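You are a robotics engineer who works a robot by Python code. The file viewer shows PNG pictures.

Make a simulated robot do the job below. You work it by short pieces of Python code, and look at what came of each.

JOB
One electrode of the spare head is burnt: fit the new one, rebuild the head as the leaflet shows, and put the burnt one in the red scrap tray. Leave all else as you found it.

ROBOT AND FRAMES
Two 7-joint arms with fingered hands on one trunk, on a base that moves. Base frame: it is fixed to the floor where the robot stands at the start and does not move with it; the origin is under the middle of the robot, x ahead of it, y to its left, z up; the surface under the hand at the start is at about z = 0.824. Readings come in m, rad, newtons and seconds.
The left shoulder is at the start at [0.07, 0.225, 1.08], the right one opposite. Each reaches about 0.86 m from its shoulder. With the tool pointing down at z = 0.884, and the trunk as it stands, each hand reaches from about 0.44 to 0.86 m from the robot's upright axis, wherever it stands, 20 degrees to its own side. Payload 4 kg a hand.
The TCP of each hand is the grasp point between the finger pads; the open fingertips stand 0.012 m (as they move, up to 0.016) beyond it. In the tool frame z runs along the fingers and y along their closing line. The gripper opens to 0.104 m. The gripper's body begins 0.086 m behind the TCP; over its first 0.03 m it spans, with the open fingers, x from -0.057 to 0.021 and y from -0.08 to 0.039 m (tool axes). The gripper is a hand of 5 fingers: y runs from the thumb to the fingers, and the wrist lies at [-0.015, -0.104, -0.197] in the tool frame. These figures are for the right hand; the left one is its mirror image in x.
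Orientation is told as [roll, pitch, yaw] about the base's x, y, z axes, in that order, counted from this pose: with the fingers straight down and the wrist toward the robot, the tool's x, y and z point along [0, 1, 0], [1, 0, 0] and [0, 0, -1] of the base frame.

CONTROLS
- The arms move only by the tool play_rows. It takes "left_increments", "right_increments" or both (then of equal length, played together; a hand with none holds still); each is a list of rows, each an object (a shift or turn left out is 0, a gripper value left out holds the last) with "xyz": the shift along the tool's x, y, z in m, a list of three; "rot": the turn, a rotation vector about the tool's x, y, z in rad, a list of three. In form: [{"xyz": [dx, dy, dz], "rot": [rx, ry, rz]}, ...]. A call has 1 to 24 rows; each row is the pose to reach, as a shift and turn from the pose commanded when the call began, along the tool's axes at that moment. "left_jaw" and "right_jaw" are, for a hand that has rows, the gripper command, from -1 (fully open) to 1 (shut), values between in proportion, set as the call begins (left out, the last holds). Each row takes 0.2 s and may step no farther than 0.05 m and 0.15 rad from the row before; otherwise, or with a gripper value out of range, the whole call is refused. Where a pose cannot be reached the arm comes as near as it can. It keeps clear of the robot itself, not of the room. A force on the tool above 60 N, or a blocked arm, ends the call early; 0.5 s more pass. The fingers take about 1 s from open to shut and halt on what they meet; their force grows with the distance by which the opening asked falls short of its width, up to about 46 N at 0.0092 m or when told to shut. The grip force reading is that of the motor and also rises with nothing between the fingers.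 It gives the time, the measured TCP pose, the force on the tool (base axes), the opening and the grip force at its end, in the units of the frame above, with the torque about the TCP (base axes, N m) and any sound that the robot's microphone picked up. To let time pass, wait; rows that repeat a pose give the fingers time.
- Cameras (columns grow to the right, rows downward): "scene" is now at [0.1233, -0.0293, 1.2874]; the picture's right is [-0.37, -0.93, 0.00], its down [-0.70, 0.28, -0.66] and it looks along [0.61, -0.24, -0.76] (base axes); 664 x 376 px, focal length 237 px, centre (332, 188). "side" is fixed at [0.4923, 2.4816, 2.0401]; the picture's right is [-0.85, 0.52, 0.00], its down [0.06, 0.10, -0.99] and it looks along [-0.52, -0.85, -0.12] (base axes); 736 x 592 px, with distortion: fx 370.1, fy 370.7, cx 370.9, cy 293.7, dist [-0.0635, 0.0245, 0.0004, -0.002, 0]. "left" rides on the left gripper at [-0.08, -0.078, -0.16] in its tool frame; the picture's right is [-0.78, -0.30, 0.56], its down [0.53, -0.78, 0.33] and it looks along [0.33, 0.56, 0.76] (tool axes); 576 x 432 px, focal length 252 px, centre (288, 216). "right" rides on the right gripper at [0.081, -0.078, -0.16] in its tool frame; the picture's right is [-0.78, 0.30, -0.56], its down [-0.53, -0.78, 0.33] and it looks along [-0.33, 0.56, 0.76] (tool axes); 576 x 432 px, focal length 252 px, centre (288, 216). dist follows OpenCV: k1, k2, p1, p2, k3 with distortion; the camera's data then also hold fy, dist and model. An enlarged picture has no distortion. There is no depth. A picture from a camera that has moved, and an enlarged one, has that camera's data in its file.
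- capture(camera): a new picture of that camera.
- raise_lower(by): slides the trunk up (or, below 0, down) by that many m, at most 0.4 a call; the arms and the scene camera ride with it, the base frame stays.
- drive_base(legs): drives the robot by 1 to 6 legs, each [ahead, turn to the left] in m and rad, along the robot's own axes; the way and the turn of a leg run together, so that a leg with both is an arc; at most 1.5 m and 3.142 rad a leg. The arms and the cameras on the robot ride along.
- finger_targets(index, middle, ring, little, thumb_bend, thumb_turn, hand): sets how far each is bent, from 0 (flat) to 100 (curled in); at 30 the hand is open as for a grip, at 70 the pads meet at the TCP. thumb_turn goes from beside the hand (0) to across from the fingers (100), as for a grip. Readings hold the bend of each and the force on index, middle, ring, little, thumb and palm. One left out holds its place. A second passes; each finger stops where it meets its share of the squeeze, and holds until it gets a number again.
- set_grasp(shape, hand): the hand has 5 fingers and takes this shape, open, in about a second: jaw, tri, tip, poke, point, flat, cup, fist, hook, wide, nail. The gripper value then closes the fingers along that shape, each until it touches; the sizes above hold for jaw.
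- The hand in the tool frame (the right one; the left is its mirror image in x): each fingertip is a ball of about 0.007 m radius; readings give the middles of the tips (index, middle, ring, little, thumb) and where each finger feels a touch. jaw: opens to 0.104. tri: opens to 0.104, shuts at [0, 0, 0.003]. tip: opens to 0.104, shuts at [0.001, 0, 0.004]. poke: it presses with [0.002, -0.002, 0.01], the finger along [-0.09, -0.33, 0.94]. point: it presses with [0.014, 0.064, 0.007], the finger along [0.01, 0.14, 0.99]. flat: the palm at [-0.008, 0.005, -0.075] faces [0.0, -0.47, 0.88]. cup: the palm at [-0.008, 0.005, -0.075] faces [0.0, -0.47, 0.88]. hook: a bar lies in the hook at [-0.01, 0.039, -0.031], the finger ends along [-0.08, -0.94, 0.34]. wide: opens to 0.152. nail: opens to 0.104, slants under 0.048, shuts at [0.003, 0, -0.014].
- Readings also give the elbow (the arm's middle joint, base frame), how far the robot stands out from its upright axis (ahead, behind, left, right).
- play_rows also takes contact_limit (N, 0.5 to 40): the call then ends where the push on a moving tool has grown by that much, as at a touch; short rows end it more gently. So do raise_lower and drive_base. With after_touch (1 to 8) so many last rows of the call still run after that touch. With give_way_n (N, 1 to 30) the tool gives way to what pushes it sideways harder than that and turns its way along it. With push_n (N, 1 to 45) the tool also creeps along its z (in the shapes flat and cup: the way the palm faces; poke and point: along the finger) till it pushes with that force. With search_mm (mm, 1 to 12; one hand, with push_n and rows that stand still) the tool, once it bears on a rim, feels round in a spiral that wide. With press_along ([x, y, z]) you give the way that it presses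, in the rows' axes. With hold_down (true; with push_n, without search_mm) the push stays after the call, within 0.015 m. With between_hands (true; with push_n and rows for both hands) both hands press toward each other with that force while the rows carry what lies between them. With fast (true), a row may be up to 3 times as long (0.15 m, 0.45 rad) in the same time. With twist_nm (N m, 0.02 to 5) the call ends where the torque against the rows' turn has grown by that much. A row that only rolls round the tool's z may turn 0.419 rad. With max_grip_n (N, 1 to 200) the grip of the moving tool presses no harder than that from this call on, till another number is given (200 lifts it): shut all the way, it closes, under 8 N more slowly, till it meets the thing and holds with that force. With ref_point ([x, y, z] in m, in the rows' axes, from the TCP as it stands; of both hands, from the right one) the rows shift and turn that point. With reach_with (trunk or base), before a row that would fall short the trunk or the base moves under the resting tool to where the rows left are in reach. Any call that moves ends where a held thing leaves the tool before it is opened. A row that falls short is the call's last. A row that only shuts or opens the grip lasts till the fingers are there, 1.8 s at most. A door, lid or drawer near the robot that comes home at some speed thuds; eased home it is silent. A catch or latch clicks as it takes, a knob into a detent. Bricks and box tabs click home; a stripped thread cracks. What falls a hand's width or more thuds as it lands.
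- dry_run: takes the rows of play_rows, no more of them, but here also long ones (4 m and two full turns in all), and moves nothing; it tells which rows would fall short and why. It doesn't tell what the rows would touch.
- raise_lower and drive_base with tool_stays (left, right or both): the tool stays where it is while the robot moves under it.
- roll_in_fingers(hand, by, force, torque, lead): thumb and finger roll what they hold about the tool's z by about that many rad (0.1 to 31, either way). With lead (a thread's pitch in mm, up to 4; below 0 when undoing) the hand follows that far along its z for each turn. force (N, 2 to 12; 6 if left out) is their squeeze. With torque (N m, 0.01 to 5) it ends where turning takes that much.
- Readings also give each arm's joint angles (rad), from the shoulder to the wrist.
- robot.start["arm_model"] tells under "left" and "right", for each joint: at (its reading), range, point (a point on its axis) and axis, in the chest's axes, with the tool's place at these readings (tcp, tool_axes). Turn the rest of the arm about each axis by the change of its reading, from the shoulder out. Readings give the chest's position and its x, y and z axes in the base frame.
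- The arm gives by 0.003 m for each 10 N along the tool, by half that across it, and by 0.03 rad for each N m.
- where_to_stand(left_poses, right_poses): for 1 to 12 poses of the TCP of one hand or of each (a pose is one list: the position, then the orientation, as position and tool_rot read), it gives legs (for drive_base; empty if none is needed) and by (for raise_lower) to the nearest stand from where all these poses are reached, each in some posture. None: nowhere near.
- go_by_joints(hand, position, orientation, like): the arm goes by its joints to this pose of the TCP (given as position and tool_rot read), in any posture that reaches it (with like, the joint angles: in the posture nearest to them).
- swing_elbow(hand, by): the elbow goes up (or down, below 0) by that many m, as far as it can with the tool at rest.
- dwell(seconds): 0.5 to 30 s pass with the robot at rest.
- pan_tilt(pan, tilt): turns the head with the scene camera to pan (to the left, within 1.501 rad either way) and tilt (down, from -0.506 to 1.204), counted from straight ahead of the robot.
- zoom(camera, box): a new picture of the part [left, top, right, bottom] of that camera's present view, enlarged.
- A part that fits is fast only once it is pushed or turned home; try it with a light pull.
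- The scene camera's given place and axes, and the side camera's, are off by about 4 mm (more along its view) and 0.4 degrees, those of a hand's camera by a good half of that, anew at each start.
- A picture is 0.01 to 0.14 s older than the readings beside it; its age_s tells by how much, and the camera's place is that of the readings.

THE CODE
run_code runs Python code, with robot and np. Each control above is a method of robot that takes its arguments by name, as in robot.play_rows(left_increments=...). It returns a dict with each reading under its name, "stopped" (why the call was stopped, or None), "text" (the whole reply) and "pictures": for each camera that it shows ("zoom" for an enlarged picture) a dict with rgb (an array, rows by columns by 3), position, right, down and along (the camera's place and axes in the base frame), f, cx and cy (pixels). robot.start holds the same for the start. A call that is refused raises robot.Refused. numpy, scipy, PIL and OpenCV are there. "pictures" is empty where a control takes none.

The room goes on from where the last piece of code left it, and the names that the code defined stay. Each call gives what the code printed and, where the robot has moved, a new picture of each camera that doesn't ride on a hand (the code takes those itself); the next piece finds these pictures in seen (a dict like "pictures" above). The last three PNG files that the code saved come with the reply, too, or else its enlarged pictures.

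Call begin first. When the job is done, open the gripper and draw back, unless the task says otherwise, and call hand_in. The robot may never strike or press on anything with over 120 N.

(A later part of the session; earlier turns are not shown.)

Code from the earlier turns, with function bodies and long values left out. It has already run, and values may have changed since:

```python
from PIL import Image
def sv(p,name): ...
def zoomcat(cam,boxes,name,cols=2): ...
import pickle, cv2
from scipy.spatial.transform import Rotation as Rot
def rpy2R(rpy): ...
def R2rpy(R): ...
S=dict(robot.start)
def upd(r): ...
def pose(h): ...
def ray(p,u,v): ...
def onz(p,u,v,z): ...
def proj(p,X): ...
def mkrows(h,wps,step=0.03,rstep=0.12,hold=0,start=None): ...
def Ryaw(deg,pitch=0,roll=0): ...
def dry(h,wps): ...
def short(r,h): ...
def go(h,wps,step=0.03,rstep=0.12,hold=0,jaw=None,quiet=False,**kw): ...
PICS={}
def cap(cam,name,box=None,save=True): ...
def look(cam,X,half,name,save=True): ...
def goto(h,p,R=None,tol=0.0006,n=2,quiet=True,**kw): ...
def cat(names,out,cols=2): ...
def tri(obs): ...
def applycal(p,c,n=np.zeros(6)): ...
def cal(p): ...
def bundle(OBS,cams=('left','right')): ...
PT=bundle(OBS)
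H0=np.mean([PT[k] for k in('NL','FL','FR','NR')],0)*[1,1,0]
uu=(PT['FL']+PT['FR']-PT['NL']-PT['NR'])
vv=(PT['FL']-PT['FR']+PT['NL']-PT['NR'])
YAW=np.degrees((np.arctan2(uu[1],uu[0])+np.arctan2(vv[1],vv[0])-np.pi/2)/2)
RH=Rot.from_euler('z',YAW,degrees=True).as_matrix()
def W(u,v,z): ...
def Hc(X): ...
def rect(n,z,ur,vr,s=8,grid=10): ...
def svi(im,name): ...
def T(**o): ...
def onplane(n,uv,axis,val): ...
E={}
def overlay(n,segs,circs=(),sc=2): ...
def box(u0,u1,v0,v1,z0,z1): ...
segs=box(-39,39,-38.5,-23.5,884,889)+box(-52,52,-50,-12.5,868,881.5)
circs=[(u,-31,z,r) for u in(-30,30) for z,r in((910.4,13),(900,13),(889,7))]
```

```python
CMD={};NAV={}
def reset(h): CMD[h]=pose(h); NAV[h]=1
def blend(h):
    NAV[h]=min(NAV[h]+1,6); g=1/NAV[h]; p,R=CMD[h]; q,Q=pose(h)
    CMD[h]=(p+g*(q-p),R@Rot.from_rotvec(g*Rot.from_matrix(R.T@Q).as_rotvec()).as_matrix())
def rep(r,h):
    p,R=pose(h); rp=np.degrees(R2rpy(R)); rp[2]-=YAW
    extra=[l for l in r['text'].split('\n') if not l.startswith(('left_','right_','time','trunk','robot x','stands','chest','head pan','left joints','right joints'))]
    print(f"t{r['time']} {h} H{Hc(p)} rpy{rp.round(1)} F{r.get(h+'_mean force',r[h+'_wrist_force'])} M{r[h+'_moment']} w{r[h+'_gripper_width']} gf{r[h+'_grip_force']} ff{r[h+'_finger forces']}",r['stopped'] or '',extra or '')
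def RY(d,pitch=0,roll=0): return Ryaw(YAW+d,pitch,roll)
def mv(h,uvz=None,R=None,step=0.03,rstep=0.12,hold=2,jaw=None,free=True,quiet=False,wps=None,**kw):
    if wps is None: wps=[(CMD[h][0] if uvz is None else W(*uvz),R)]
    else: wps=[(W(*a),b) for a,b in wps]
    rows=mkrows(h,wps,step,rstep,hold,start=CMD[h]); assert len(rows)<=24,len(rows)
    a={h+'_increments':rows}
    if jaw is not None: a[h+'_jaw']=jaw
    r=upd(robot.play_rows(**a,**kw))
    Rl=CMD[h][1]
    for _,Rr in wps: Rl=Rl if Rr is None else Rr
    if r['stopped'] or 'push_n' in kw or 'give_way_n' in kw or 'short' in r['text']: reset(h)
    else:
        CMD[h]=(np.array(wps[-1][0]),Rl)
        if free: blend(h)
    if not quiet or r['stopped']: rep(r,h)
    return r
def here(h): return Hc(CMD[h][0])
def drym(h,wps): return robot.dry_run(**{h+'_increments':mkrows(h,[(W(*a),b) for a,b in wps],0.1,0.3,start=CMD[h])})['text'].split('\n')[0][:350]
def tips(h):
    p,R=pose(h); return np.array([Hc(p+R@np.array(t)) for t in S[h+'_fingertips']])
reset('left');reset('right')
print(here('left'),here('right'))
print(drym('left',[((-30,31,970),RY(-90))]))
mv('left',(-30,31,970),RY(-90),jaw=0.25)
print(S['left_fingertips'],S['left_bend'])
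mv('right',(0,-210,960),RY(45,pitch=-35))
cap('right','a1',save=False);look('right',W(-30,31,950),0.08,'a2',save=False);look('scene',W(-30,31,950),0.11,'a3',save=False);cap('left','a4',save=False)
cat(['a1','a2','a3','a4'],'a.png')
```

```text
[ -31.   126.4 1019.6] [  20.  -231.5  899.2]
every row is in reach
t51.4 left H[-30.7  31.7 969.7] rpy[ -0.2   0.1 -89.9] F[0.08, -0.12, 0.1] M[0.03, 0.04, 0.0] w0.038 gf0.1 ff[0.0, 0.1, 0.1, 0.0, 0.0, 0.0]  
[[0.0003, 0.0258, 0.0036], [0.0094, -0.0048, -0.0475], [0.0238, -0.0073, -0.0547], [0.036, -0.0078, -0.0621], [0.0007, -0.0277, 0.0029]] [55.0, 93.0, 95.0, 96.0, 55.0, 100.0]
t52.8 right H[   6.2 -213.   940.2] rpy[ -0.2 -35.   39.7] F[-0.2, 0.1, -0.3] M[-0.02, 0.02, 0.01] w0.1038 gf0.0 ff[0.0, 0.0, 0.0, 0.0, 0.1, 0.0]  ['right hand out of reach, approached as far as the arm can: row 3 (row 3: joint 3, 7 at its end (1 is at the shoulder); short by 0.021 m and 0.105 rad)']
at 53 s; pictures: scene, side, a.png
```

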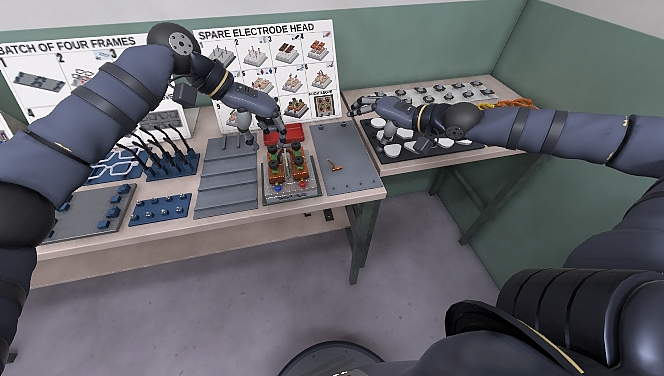

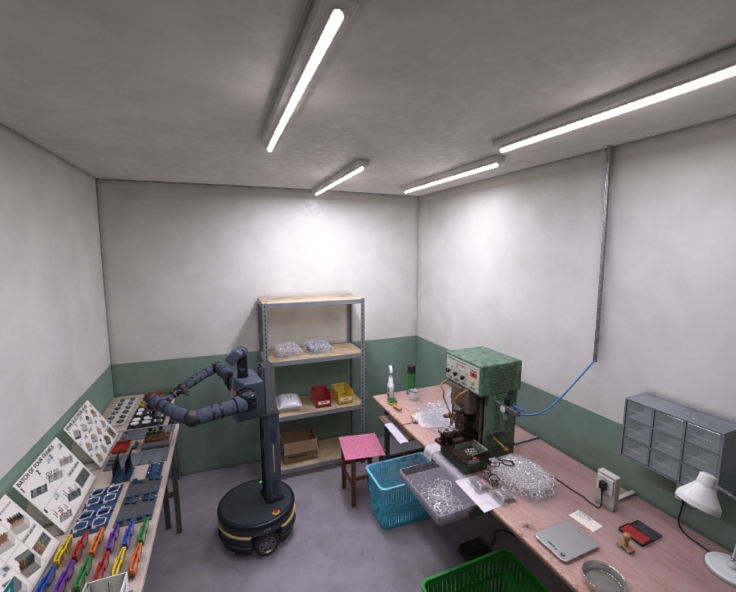

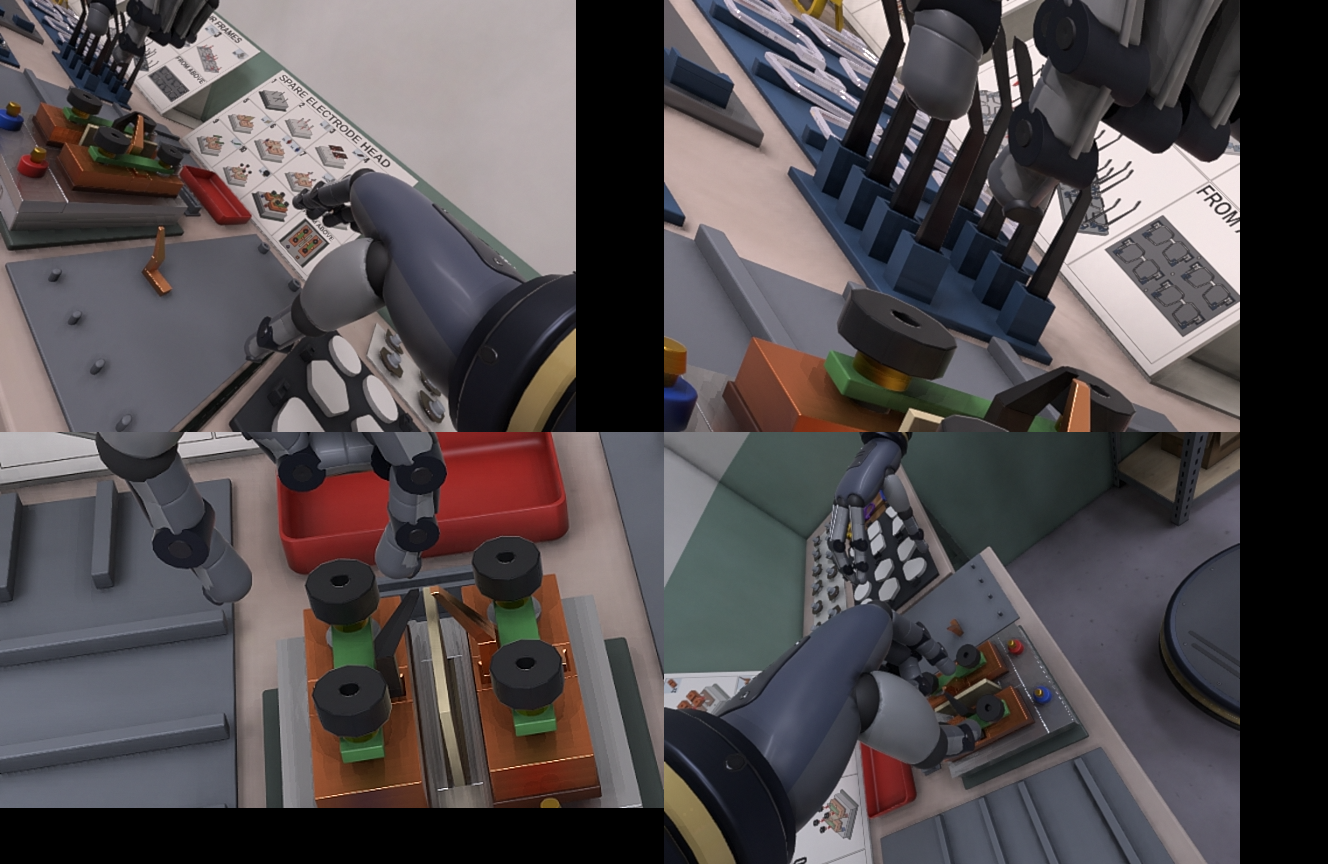

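```python
print(drym('left',[((-30,31,970),RY(25)),((-30,31,908),None)]))
mv('left',(-30,31,970),RY(25))
mv('left',(-30,31,935),None,step=0.01)
print(tips('left'))
look('right',W(-20,31,935),0.075,'a1',save=False);look('left',W(-30,31,925),0.05,'a2',save=False);look('scene',W(-30,31,930),0.07,'a3',save=False);cap('left','a4',save=False)
cat(['a1','a2','a3','a4'],'a.png')
```

```text
every row is in reach
t56.9 left H[-30.2  32.  970. ] rpy[-0.1  0.1 25.1] F[0.18, -0.34, 0.13] M[0.0, 0.01, 0.01] w0.038 gf0.0 ff[0.1, 0.0, 0.1, 0.1, 0.0, 0.0]  
t58.1 left H[-29.8  31.7 935.9] rpy[-0.1  0.1 24.9] F[0.01, -0.34, -0.02] M[0.01, 0.03, 0.0] w0.038 gf0.1 ff[0.0, 0.0, 0.1, 0.1, 0.1, 0.0]  
[[ -6.6  42.8 932.2]
 [-38.1  38.3 983.4]
 [-46.4  50.3 990.6]
 [-52.   61.2 997.9]
 [-55.3  20.6 933.1]]
at 58 s; pictures: scene, side, a.png
```

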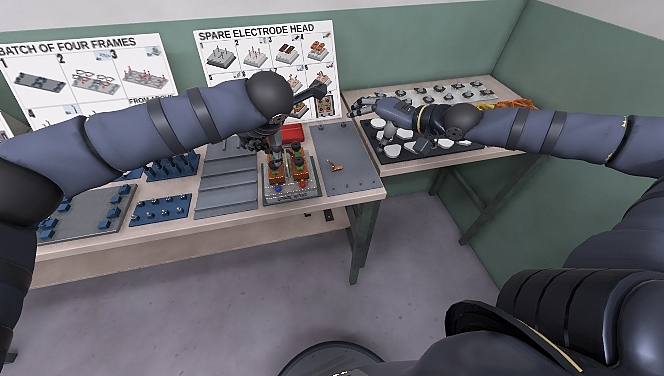

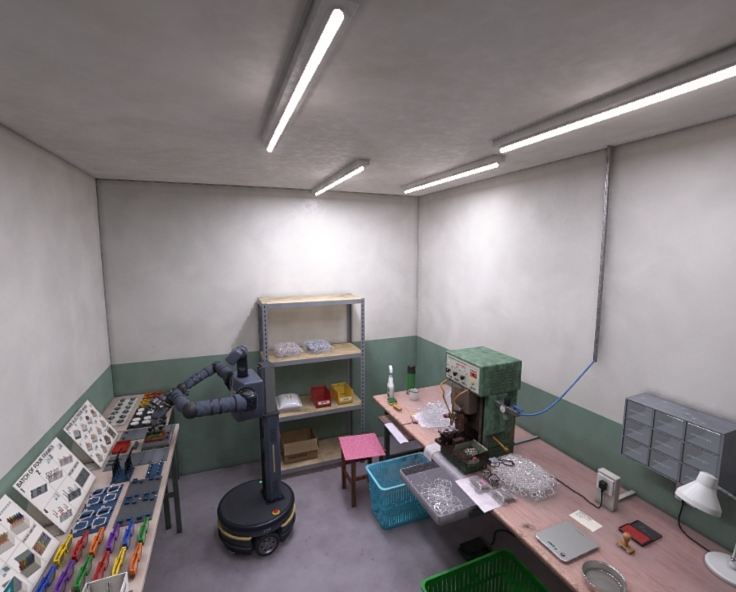

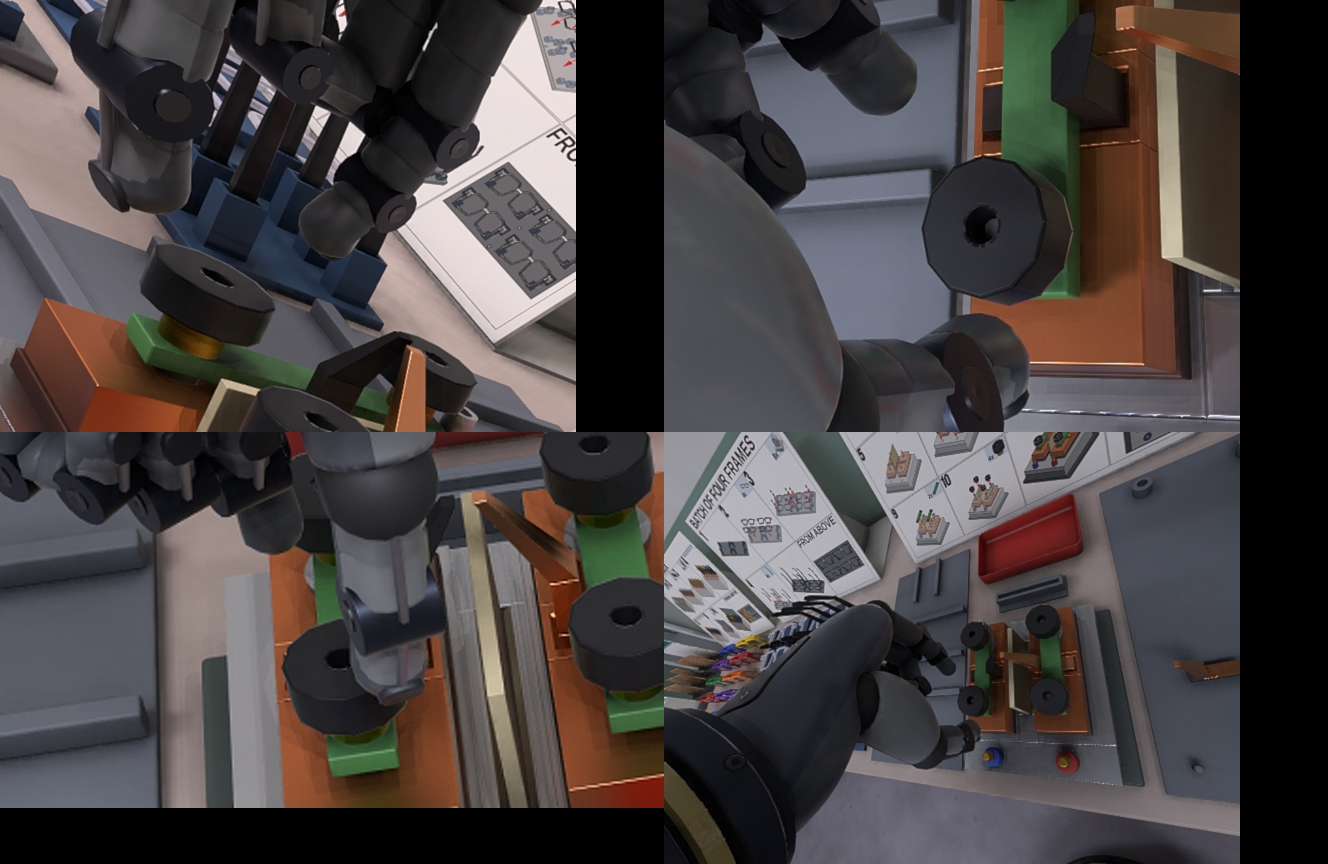

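```python
def sph(n,pts,r=7,sc=1,im=None,col=(255,255,0)):
    p=cal(PICS[n])
    if im is None: im=(255*(np.asarray(p['rgb'])/255.)**0.75).astype(np.uint8); im=np.ascontiguousarray(im)
    for x in pts:
        X=W(*x); c=proj(p,X); rr=r/1000*p['f']/((X-p['position'])@p['along'])
        cv2.circle(im,tuple(np.round(c*16).astype(int)),int(rr*16),col,1,cv2.LINE_AA,4)
    return im
def grid(ims,name,cols=2):
    H=max(i.shape[0] for i in ims);Wd=max(i.shape[1] for i in ims)
    ims=[np.pad(i,((0,H-i.shape[0]),(0,Wd-i.shape[1]),(0,0))) for i in ims]
    while len(ims)%cols: ims.append(ims[0]*0)
    svi(np.vstack([np.hstack(ims[i:i+cols]) for i in range(0,len(ims),cols)]),name)
def views(uvz,half=0.04,h='left',name='a.png',cams=('left','right','scene'),mark=True):
    ims=[]
    for c in cams:
        look(c,W(*uvz),half*(1.3 if c=='scene' else 1),'v'+c,save=False); ims.append(sph('v'+c,tips(h)[[0,4]] if mark else []))
    grid(ims,name)
mv('left',(-29.3,31.1,908.3),None,step=0.005,contact_limit=4)
print(tips('left'))
views((-30,31,905))
```

```text
t59.9 left H[-29.   30.4 908.6] rpy[-0.1  0.1 24.9] F[0.28, 0.07, -0.13] M[0.02, 0.02, 0.02] w0.038 gf0.0 ff[0.0, 0.1, 0.0, 0.1, 0.0, 0.0]  
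[[ -5.8  41.5 904.9]
 [-37.3  37.  956.1]
 [-45.6  49.  963.3]
 [-51.2  59.9 970.6]
 [-54.4  19.3 905.8]]
at 60 s; pictures: scene, side, a.png
```

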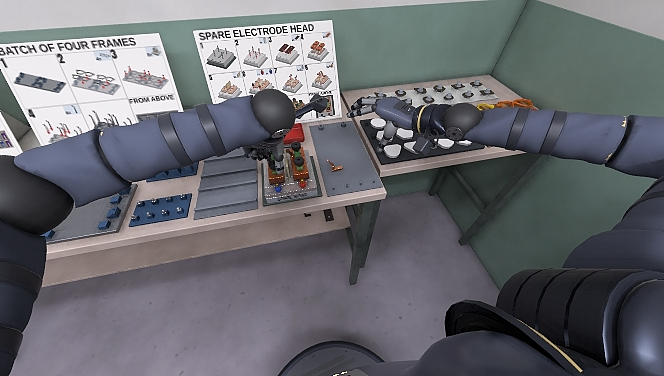

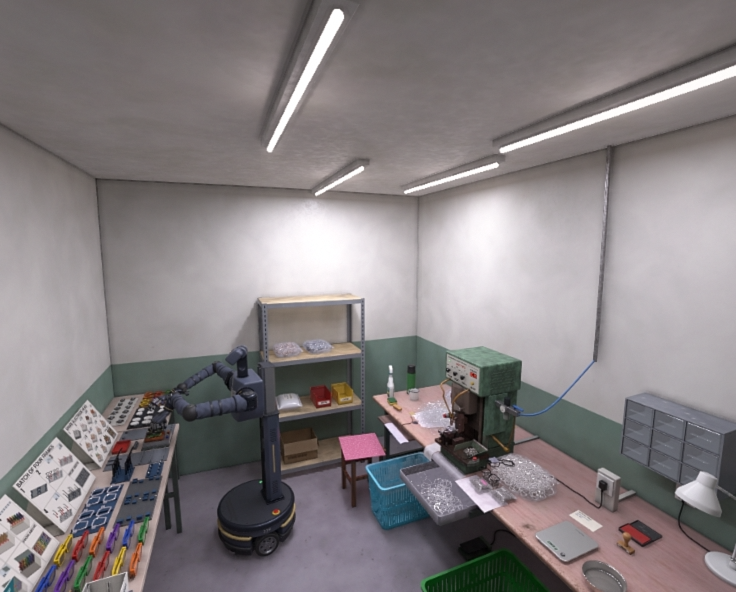

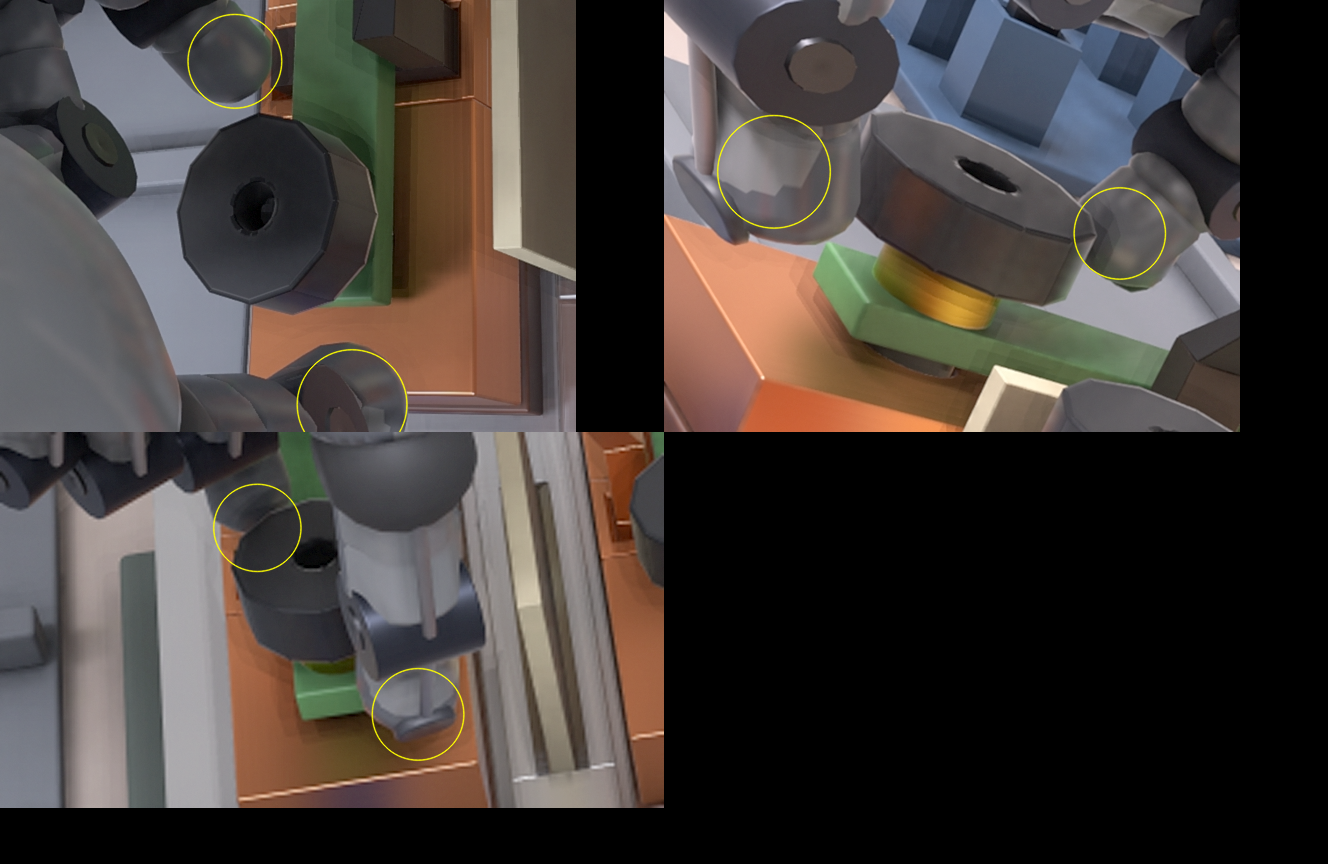

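```python
mv('left',(-29.3,31.3,908.0),None,step=0.005,quiet=True)
look('right',W(-30,31,905),0.03,'n0',save=False); look('left',W(-30,31,905),0.03,'n0l',save=False)
r=upd(robot.roll_in_fingers(hand='left',by=-6.28,lead=-1.0,force=8)); rep(r,'left'); print(tips('left')[[0,4]])
look('right',W(-30,31,905),0.03,'n1',save=False); look('left',W(-30,31,905),0.03,'n1l',save=False)
cat(['n0','n1','n0l','n1l'],'a.png')
```

```text
t107.7 left H[-29.9  73.5 914.6] rpy[-0.1 -0.4 85. ] F[-0.03, 0.05, 0.06] M[-0.02, 0.02, 0.01] w0.0 gf8.2 ff[0.1, 0.0, 0.0, 0.0, 0.0, 0.0] the grip shut on nothing ['fingers rolled: -4.171', 'strokes: 5', 'stopped: the grip shut on nothing']
[[-27.7  77.7 910.5]
 [-30.6  67.8 912.1]]
at 108 s; pictures: scene, side, a.png
```

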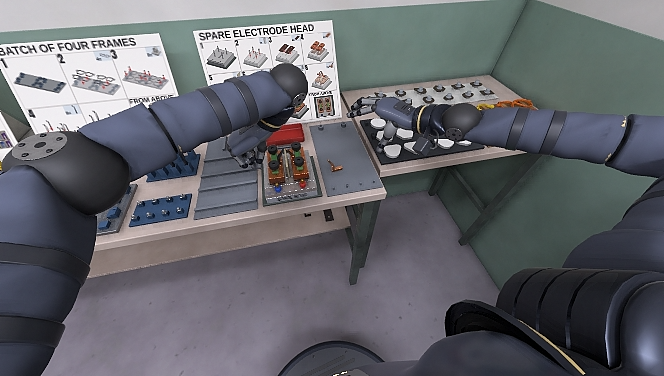

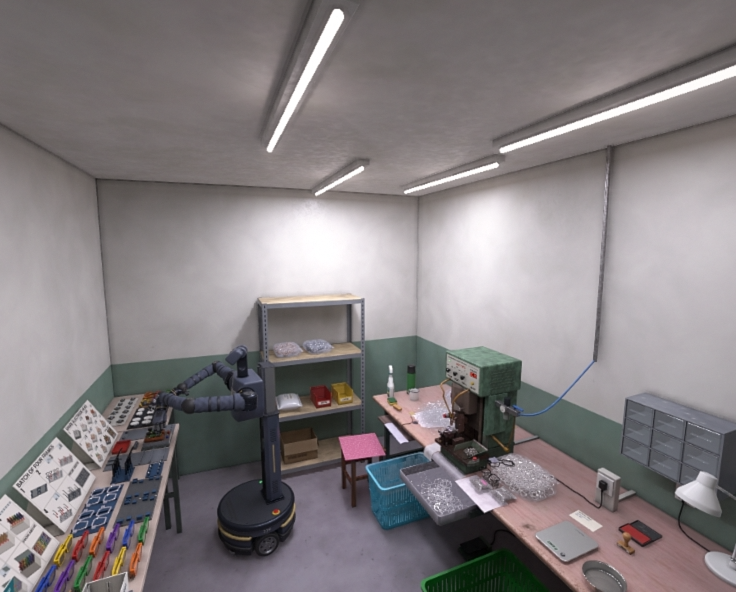

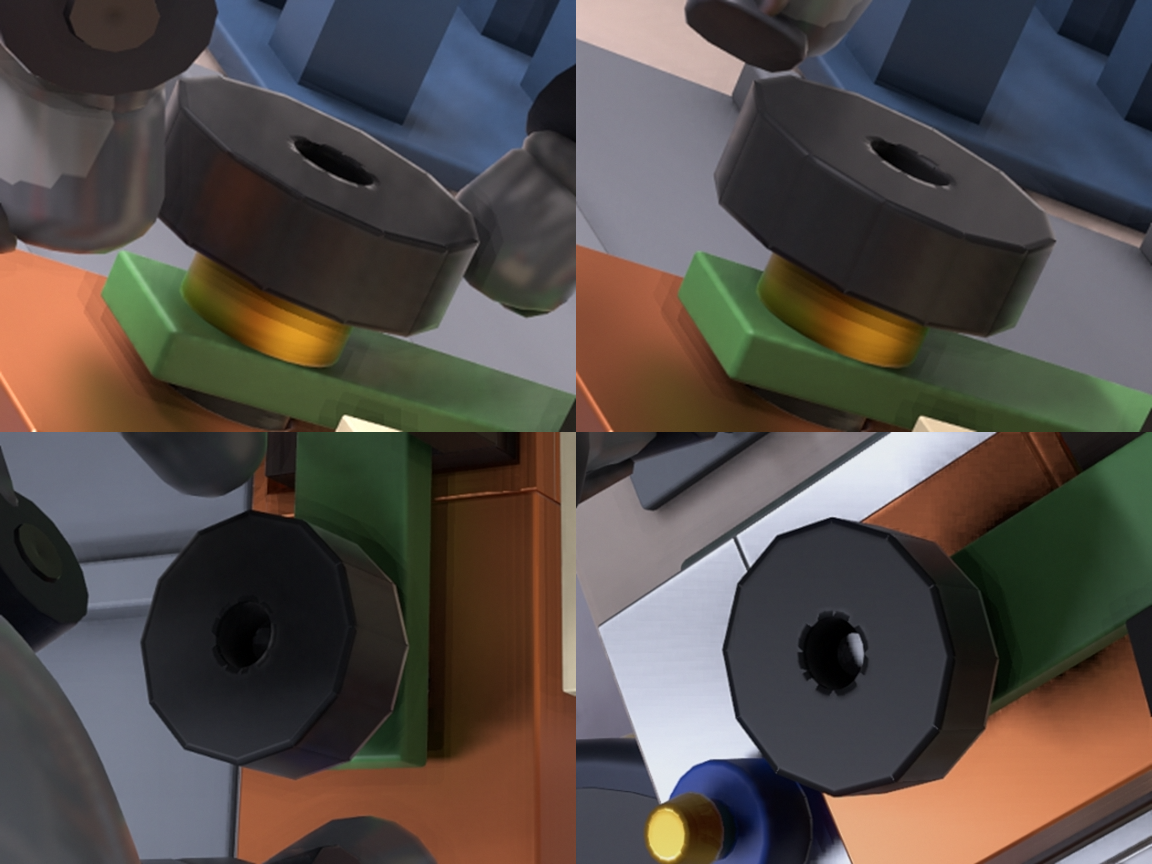

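```python
print(r['text'])
reset('left')
mv('left',(-30,73,970),None,step=0.01)
mv('left',(-30,60,970),RY(0),jaw=0.25)
look('left',W(0,0,890),0.10,'c1',save=False); look('right',W(0,0,890),0.10,'c2',save=False)
circs=[(u,v,z,rr) for u in(-30,30) for v in(-31,31) for z,rr in((910.4,13),)]
segs=box(-39.5,39.5,23.5,38.5,884,889.5)+box(-52,52,12.5,50,868,881.5)
grid([overlay('c1',segs,circs,1),overlay('c2',segs,circs,1)],'a.png')
```

```text
time: 107.7
left_position: [0.4921, -0.0128, 0.9146]
left_tool_rot: [-0.001, -0.007, 1.317]
left_wrist_force: [0.8, 0.4, -0.2]
left_mean force: [-0.03, 0.05, 0.06]
left_moment: [-0.02, 0.02, 0.01]
left_gripper_width: 0.0
left_grip_force: 8.2
left_shape: tip
left_bend: [70.0, 100.0, 100.0, 100.0, 70.0, 100.0]
left_finger forces: [0.1, 0.0, 0.0, 0.0, 0.0, 0.0]
left_fingertips: [[-0.0018, 0.0043, 0.0041], [0.0093, -0.0021, -0.0585], [0.0254, -0.0039, -0.0657], [0.0374, -0.0062, -0.0705], [0.0002, -0.0058, 0.0025]]
left_joint angles: [1.635, -0.117, -1.662, 1.058, 1.251, -2.026, 2.402]
left_elbow: [0.3109, 0.1646, 1.124]
right_position: [0.4807, -0.3015, 0.94]
right_tool_rot: [-0.004, -0.61, 0.526]
right_wrist_force: [-0.2, 0.1, 0.7]
right_mean force: [-0.2, 0.13, 0.07]
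right_moment: [-0.01, -0.01, 0.02]
right_gripper_width: 0.1038
right_grip_force: 0.0
right_shape: jaw
right_bend: [30.0, 30.0, 30.0, 30.0, 30.0, 97.0]
right_finger forces: [0.1, 0.0, 0.1, 0.1, 0.0, 0.0]
right_fingertips: [[0.006, 0.0582, 0.0029], [-0.0113, 0.0587, 0.004], [-0.0286, 0.0586, -0.0003], [-0.0429, 0.0571, -0.0186], [0.0003, -0.0599, 0.0012]]
right_joint angles: [2.012, 1.431, -2.258, 1.983, -1.854, 0.061, -2.904]
right_elbow: [0.0486, -0.5515, 1.121]
trunk travel left (down, up): [-0.605, 0.335]
robot x, y, heading: [-0.0831, -0.0005, -0.001]
stands out: [0.631, 0.27, 0.308, 0.619]
chest position: [-0.0818, -0.0004, 1.1063]
chest axes: [[1.0, -0.0015, -0.0002], [0.0015, 1.0, 0.0002], [0.0002, -0.0002, 1.0]]
head pan, tilt: [-0.38, 0.855]
fingers rolled: -4.171
strokes: 5
stopped: the grip shut on nothing
t109.3 left H[-28.5  74.6 968.8] rpy[-0.1 -0.4 85. ] F[0.03, 0.47, 0.09] M[0.01, 0.06, 0.0] w0.0011 gf45.7 ff[0.0, 0.0, 0.0, 0.1, 0.1, 0.1]  
t112.5 left H[-30.7  59.6 970.5] rpy[ 0.   0.1 -0. ] F[-0.02, -0.28, -0.23] M[0.01, -0.02, -0.01] w0.039 gf0.0 ff[0.1, 0.0, 0.0, 0.0, 0.0, 0.1]
at 113 s; pictures: scene, side, a.png
```

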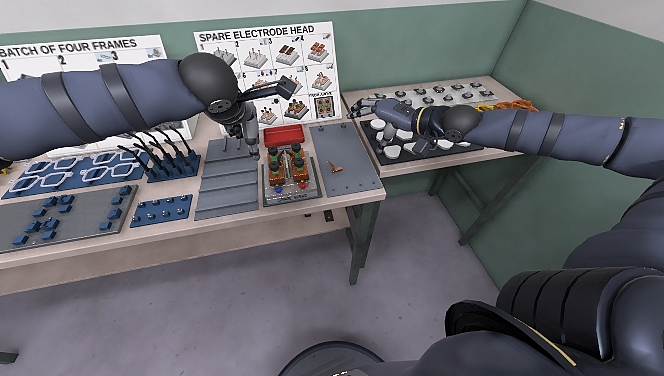

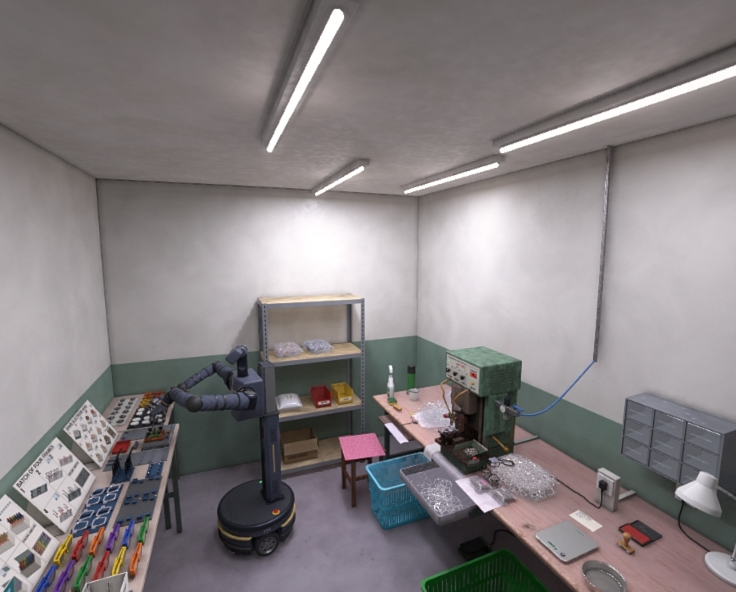

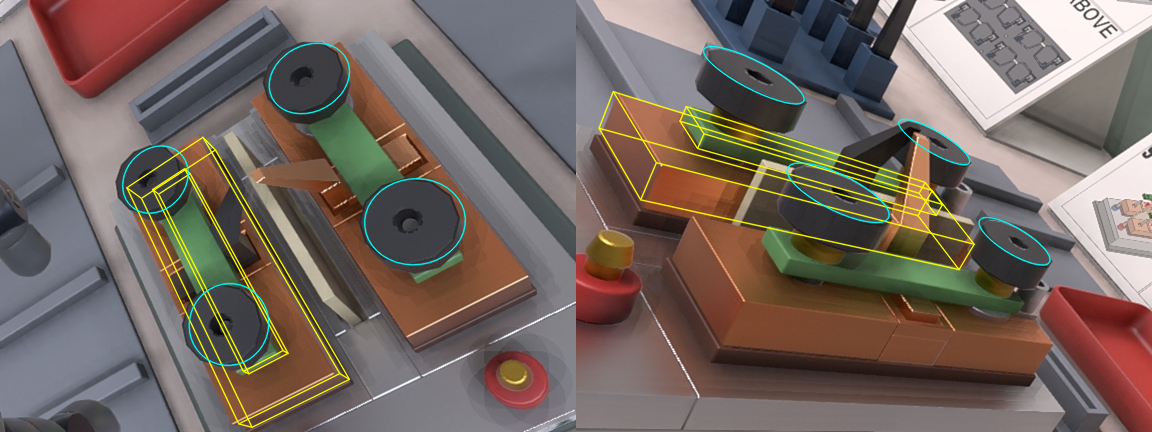

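```python
import time
for u in(-30,30):
    for y in(50,60,70,80,-100,-120,-140,-160):
        print(u,y,drym('left',[((u,31,970),RY(0)),((u,31,908),RY(0))]+[((u,31,908),RY(y*k/3)) for k in(1,2,3)])[:200])
```

```text
-30 50 every row is in reach
-30 60 every row is in reach
-30 70 every row is in reach
-30 80 every row is in reach
-30 -100 every row is in reach
-30 -120 every row is in reach
-30 -140 every row is in reach
-30 -160 left hand would fall short: row 13, 14 (row 13: the arm is stretched; short by 0.001 m and 0.105 rad; no clear posture reaches the last pose from here; it does with the base 0.1 m ahead and 0.0 to the
30 50 every row is in reach
30 60 every row is in reach
30 70 every row is in reach
30 80 left hand would fall short: row 8 (row 8: the arm would meet the robot's body; short by 0.0 m and 0.087 rad; no clear posture reaches the last pose from here; it does with the base 0.1 m ahead and 0.0
30 -100 every row is in reach
30 -120 left hand would fall short: row 10, 11 (row 10: the arm is stretched; short by 0.001 m and 0.052 rad; no clear posture reaches the last pose from here; it does with the base 0.1 m ahead and 0.0 to the
30 -140 left hand would fall short: row 9, 10, 11 (row 9: the arm is stretched; short by 0.001 m and 0.105 rad; no clear posture reaches the last pose from here; it does with the base 0.2 m ahead and 0.0 to t
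30 -160 left hand would fall short: row 10, 11, 12, 13, 14 (row 10: the arm is stretched; short by 0.001 m and 0.052 rad; no clear posture reaches the last pose from here; it does with the base 0.2 m ahead an
at 113 s; pictures: scene, side
```

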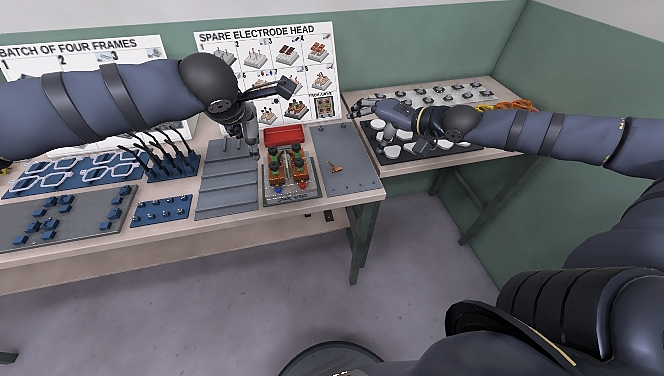

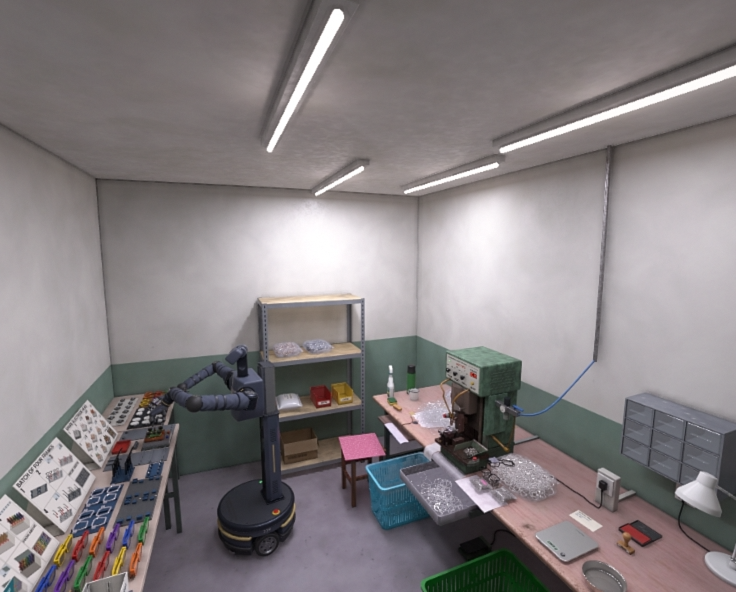

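```python
def about(c,yaw,off=(0.4,-0.9)):
    # TCP such that tool point off (x,y mm) lies on c
    R=RY(yaw); return tuple(np.array(c,float)-RH.T@R@np.array([off[0],off[1],0]))
mv('left',about((-30.1,31.1,945),8),RY(8),quiet=True)
mv('left',about((-30.1,31.1,930),8),RY(8),step=0.01)
mv('left',about((-30.1,31.1,908.3),8),None,step=0.005,contact_limit=4)
print(tips('left')[[0,4]])
r=mv('left',None,None,jaw=1,max_grip_n=15,hold=6,free=False)
print(tips('left')[[0,4]],S['left_fingertips'],[l for l in r['text'].split('\n') if 'touch' in l])
views((-30,31,905))
```

```text
t114.3 left H[-29.9  29.7 928.3] rpy[0.1 0.1 7.9] F[0.27, -0.17, -0.39] M[-0.01, 0.01, 0.0] w0.039 gf0.0 ff[0.0, 0.0, 0.0, 0.0, 0.0, 0.1]  
t116.1 left H[-29.2  29.9 908.4] rpy[0.1 0.2 7.9] F[0.15, -0.05, -0.07] M[0.0, 0.01, -0.02] w0.039 gf0.1 ff[0.0, 0.1, 0.0, 0.1, 0.0, 0.0]  
[[ -2.2  34.2 904.2]
 [-56.   26.5 905.4]]
t118.7 left H[-29.6  30.9 906.5] rpy[0.1 0.1 8. ] F[0.67, 0.4, 0.12] M[0.02, -0.02, -0.01] w0.0207 gf15.0 ff[13.5, 0.0, 0.0, 0.0, 11.8, 0.0]  
[[-13.9  33.7 902.6]
 [-46.7  27.2 903.3]] [[0.0006, 0.016, 0.0039], [0.009, -0.0017, -0.0587], [0.0252, -0.0054, -0.0655], [0.0372, -0.0055, -0.0701], [-0.0013, -0.0174, 0.0032]] ['left_touch: [[-0.0006, 0.0122, 0.0041], -, -, -, [0.0006, -0.0129, 0.0028]]']
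at 119 s; pictures: scene, side, a.png
```

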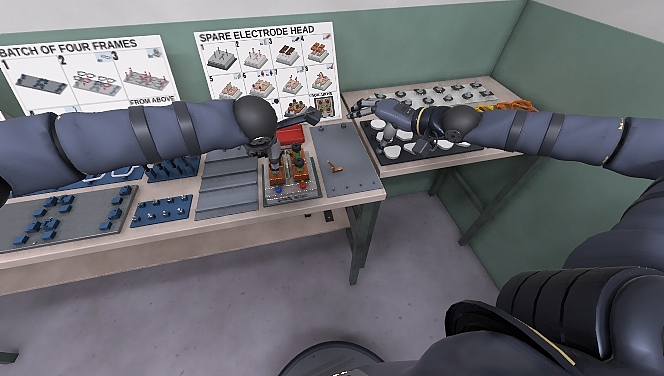

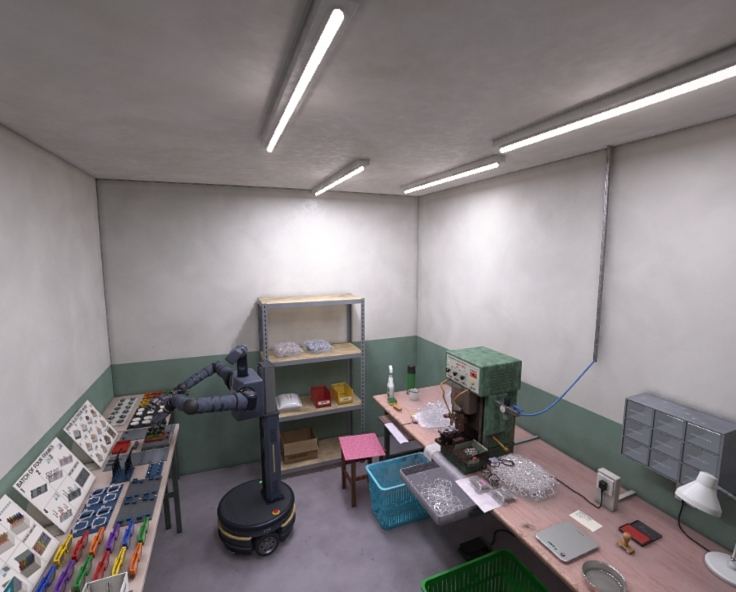

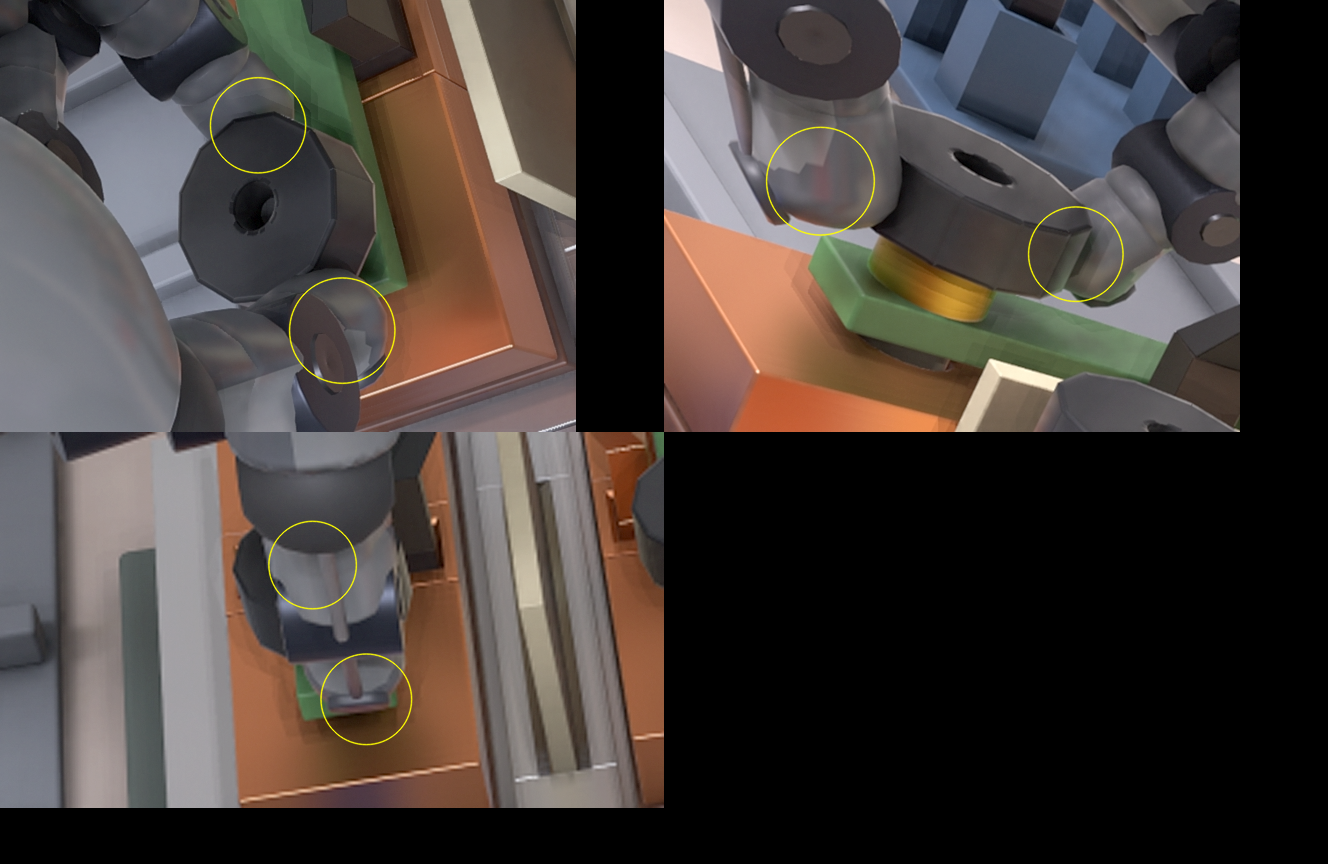

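```python
def touch(r,h='left'):
    return [l for l in r['text'].split('\n') if l.startswith(h+'_touch')]
c=here('left')+RH.T@CMD['left'][1]@np.array([0,-0.4,0]); print(c)
look('right',W(-30,31,905),0.03,'n0',save=False)
for y in(11,14,18,23):
    r=mv('left',about(c,y,(0,-0.4)),RY(y),free=False,hold=3,step=0.01); print(touch(r),np.array(S['left_fingertips'])[[0,4]].tolist())
look('right',W(-30,31,905),0.03,'n1',save=False)
cat(['n0','n1'],'a.png')
```

```text
[-29.59614922  30.64463103 908.30026657]
t119.6 left H[-29.8  30.7 906.8] rpy[ 0.   0.1 10.9] F[1.56, -0.71, 0.03] M[-0.01, -0.03, 0.06] w0.0193 gf15.3 ff[13.7, 0.0, 0.0, 0.1, 12.6, 0.0]  
['left_touch: [[-0.0007, 0.0117, 0.0042], -, -, -, [0.0011, -0.013, 0.003]]'] [[0.0006, 0.016, 0.0039], [-0.0005, -0.0179, 0.0025]]
t121.1 left H[-29.4  30.4 906.9] rpy[-0.1  0.1 13.9] F[-0.01, -0.55, -0.15] M[0.0, -0.04, 0.01] w0.0192 gf14.6 ff[12.9, 0.1, 0.0, 0.0, 12.6, 0.1]  
['left_touch: [[-0.0009, 0.012, 0.0035], -, -, -, [0.0013, -0.0126, 0.003]]'] [[0.0006, 0.016, 0.0039], [0.0009, -0.0183, 0.0029]]
t121.9 left H[-28.7  30.7 907.3] rpy[-0.1  0.2 18. ] F[0.47, -2.06, -0.31] M[0.0, -0.02, 0.0] w0.0194 gf14.7 ff[13.0, 0.1, 0.1, 0.0, 13.0, 0.1]  
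['left_touch: [[-0.0015, 0.012, 0.0044], -, -, -, [0.0021, -0.0128, 0.0023]]'] [[0.0006, 0.016, 0.0039], [0.0025, -0.0177, 0.002]]
t122.8 left H[-28.4  31.1 907.1] rpy[-0.2  0.2 22.7] F[0.88, -1.18, -0.09] M[0.0, 0.01, -0.08] w0.0196 gf14.9 ff[13.5, 0.0, 0.0, 0.0, 13.1, 0.1]  
['left_touch: [[-0.0012, 0.0111, 0.0044], -, -, -, [0.0021, -0.0129, 0.0026]]'] [[-0.0013, 0.0146, 0.004], [0.0025, -0.0177, 0.002]]
at 123 s; pictures: scene, side, a.png
```

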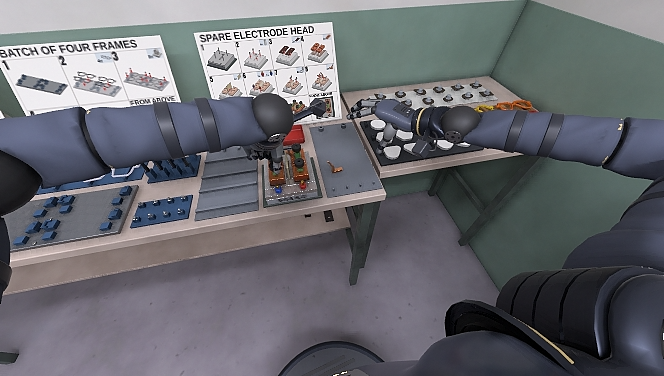

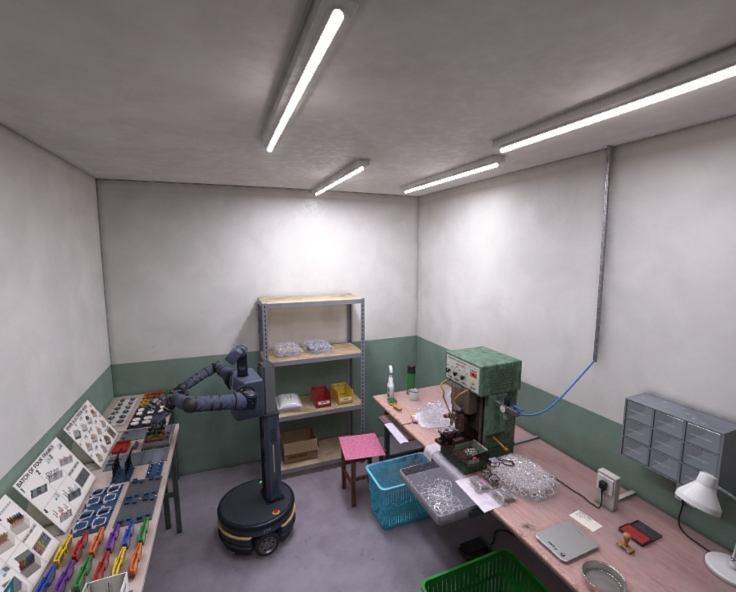

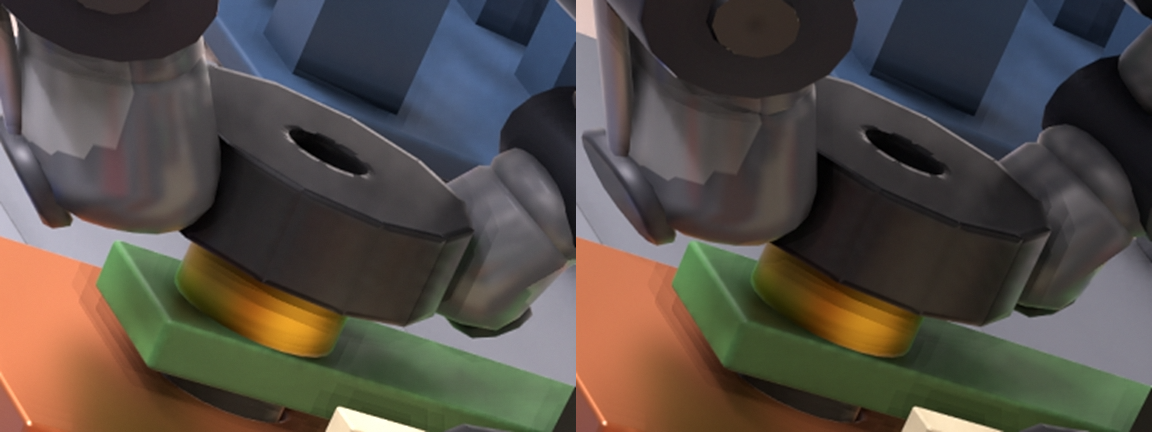

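```python
r=mv('left',None,None,jaw=1,max_grip_n=28,hold=3,free=False)
for y in(27,31,35,39):
    r=mv('left',about(c,y,(0,-0.4)),RY(y),free=False,hold=3,step=0.01); print(touch(r),np.array(S['left_fingertips'])[[0,4]].tolist())
    look('right',W(-30,31,905),0.03,'n%d'%y,save=False)
    if S['left_gripper_width']<0.015: break
cat([n for n in['n27','n31','n35','n39'] if n in PICS],'a.png')
```

```text
t123.7 left H[-28.8  31.2 907.2] rpy[-0.2  0.2 22.7] F[0.48, -0.42, -0.61] M[-0.01, -0.03, -0.08] w0.0173 gf27.7 ff[25.0, 0.0, 0.0, 0.1, 24.9, 0.0]  
t124.7 left H[-28.5  30.9 907.3] rpy[ 0.   0.2 26.8] F[0.07, 0.01, -0.96] M[0.01, -0.03, -0.12] w0.0165 gf28.3 ff[25.9, 0.0, 0.1, 0.1, 25.5, 0.1]  
['left_touch: [[-0.0016, 0.0104, 0.0039], -, -, -, [0.0021, -0.0129, 0.002]]'] [[-0.0013, 0.0146, 0.004], [0.0026, -0.0165, 0.0019]]
t125.6 left H[-28.6  31.2 907.5] rpy[-0.1 -0.1 30.4] F[1.1, -0.4, -2.29] M[0.02, -0.03, -0.19] w0.0163 gf28.5 ff[26.8, 0.0, 0.0, 0.0, 25.6, 0.0]  
['left_touch: [[0.0, 0.0105, 0.0034], -, -, -, [0.002, -0.0132, 0.0021]]'] [[-0.0001, 0.015, 0.0045], [0.0026, -0.0165, 0.0019]]
t126.5 left H[-29.3  31.6 909. ] rpy[-0.3  0.  34.4] F[1.41, -0.01, -1.95] M[0.01, -0.05, -0.29] w0.0162 gf28.2 ff[28.0, 0.1, 0.0, 0.1, 26.5, 0.0]  
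['left_touch: [[-0.0001, 0.0109, 0.0049], -, -, -, [0.002, -0.0134, 0.002]]'] [[-0.0001, 0.015, 0.0045], [0.003, -0.0174, 0.002]]
t127.5 left H[-29.4  31.8 908.9] rpy[-0.2 -0.1 38.6] F[-0.29, 0.28, -0.78] M[-0.04, -0.03, -0.32] w0.0162 gf27.6 ff[26.9, 0.0, 0.1, 0.1, 27.4, 0.1]  
['left_touch: [[0.0007, 0.0111, 0.0041], -, -, -, [0.0015, -0.013, 0.0021]]'] [[-0.0001, 0.015, 0.0045], [0.0022, -0.0171, 0.0025]]
at 128 s; pictures: scene, side, a.png
```

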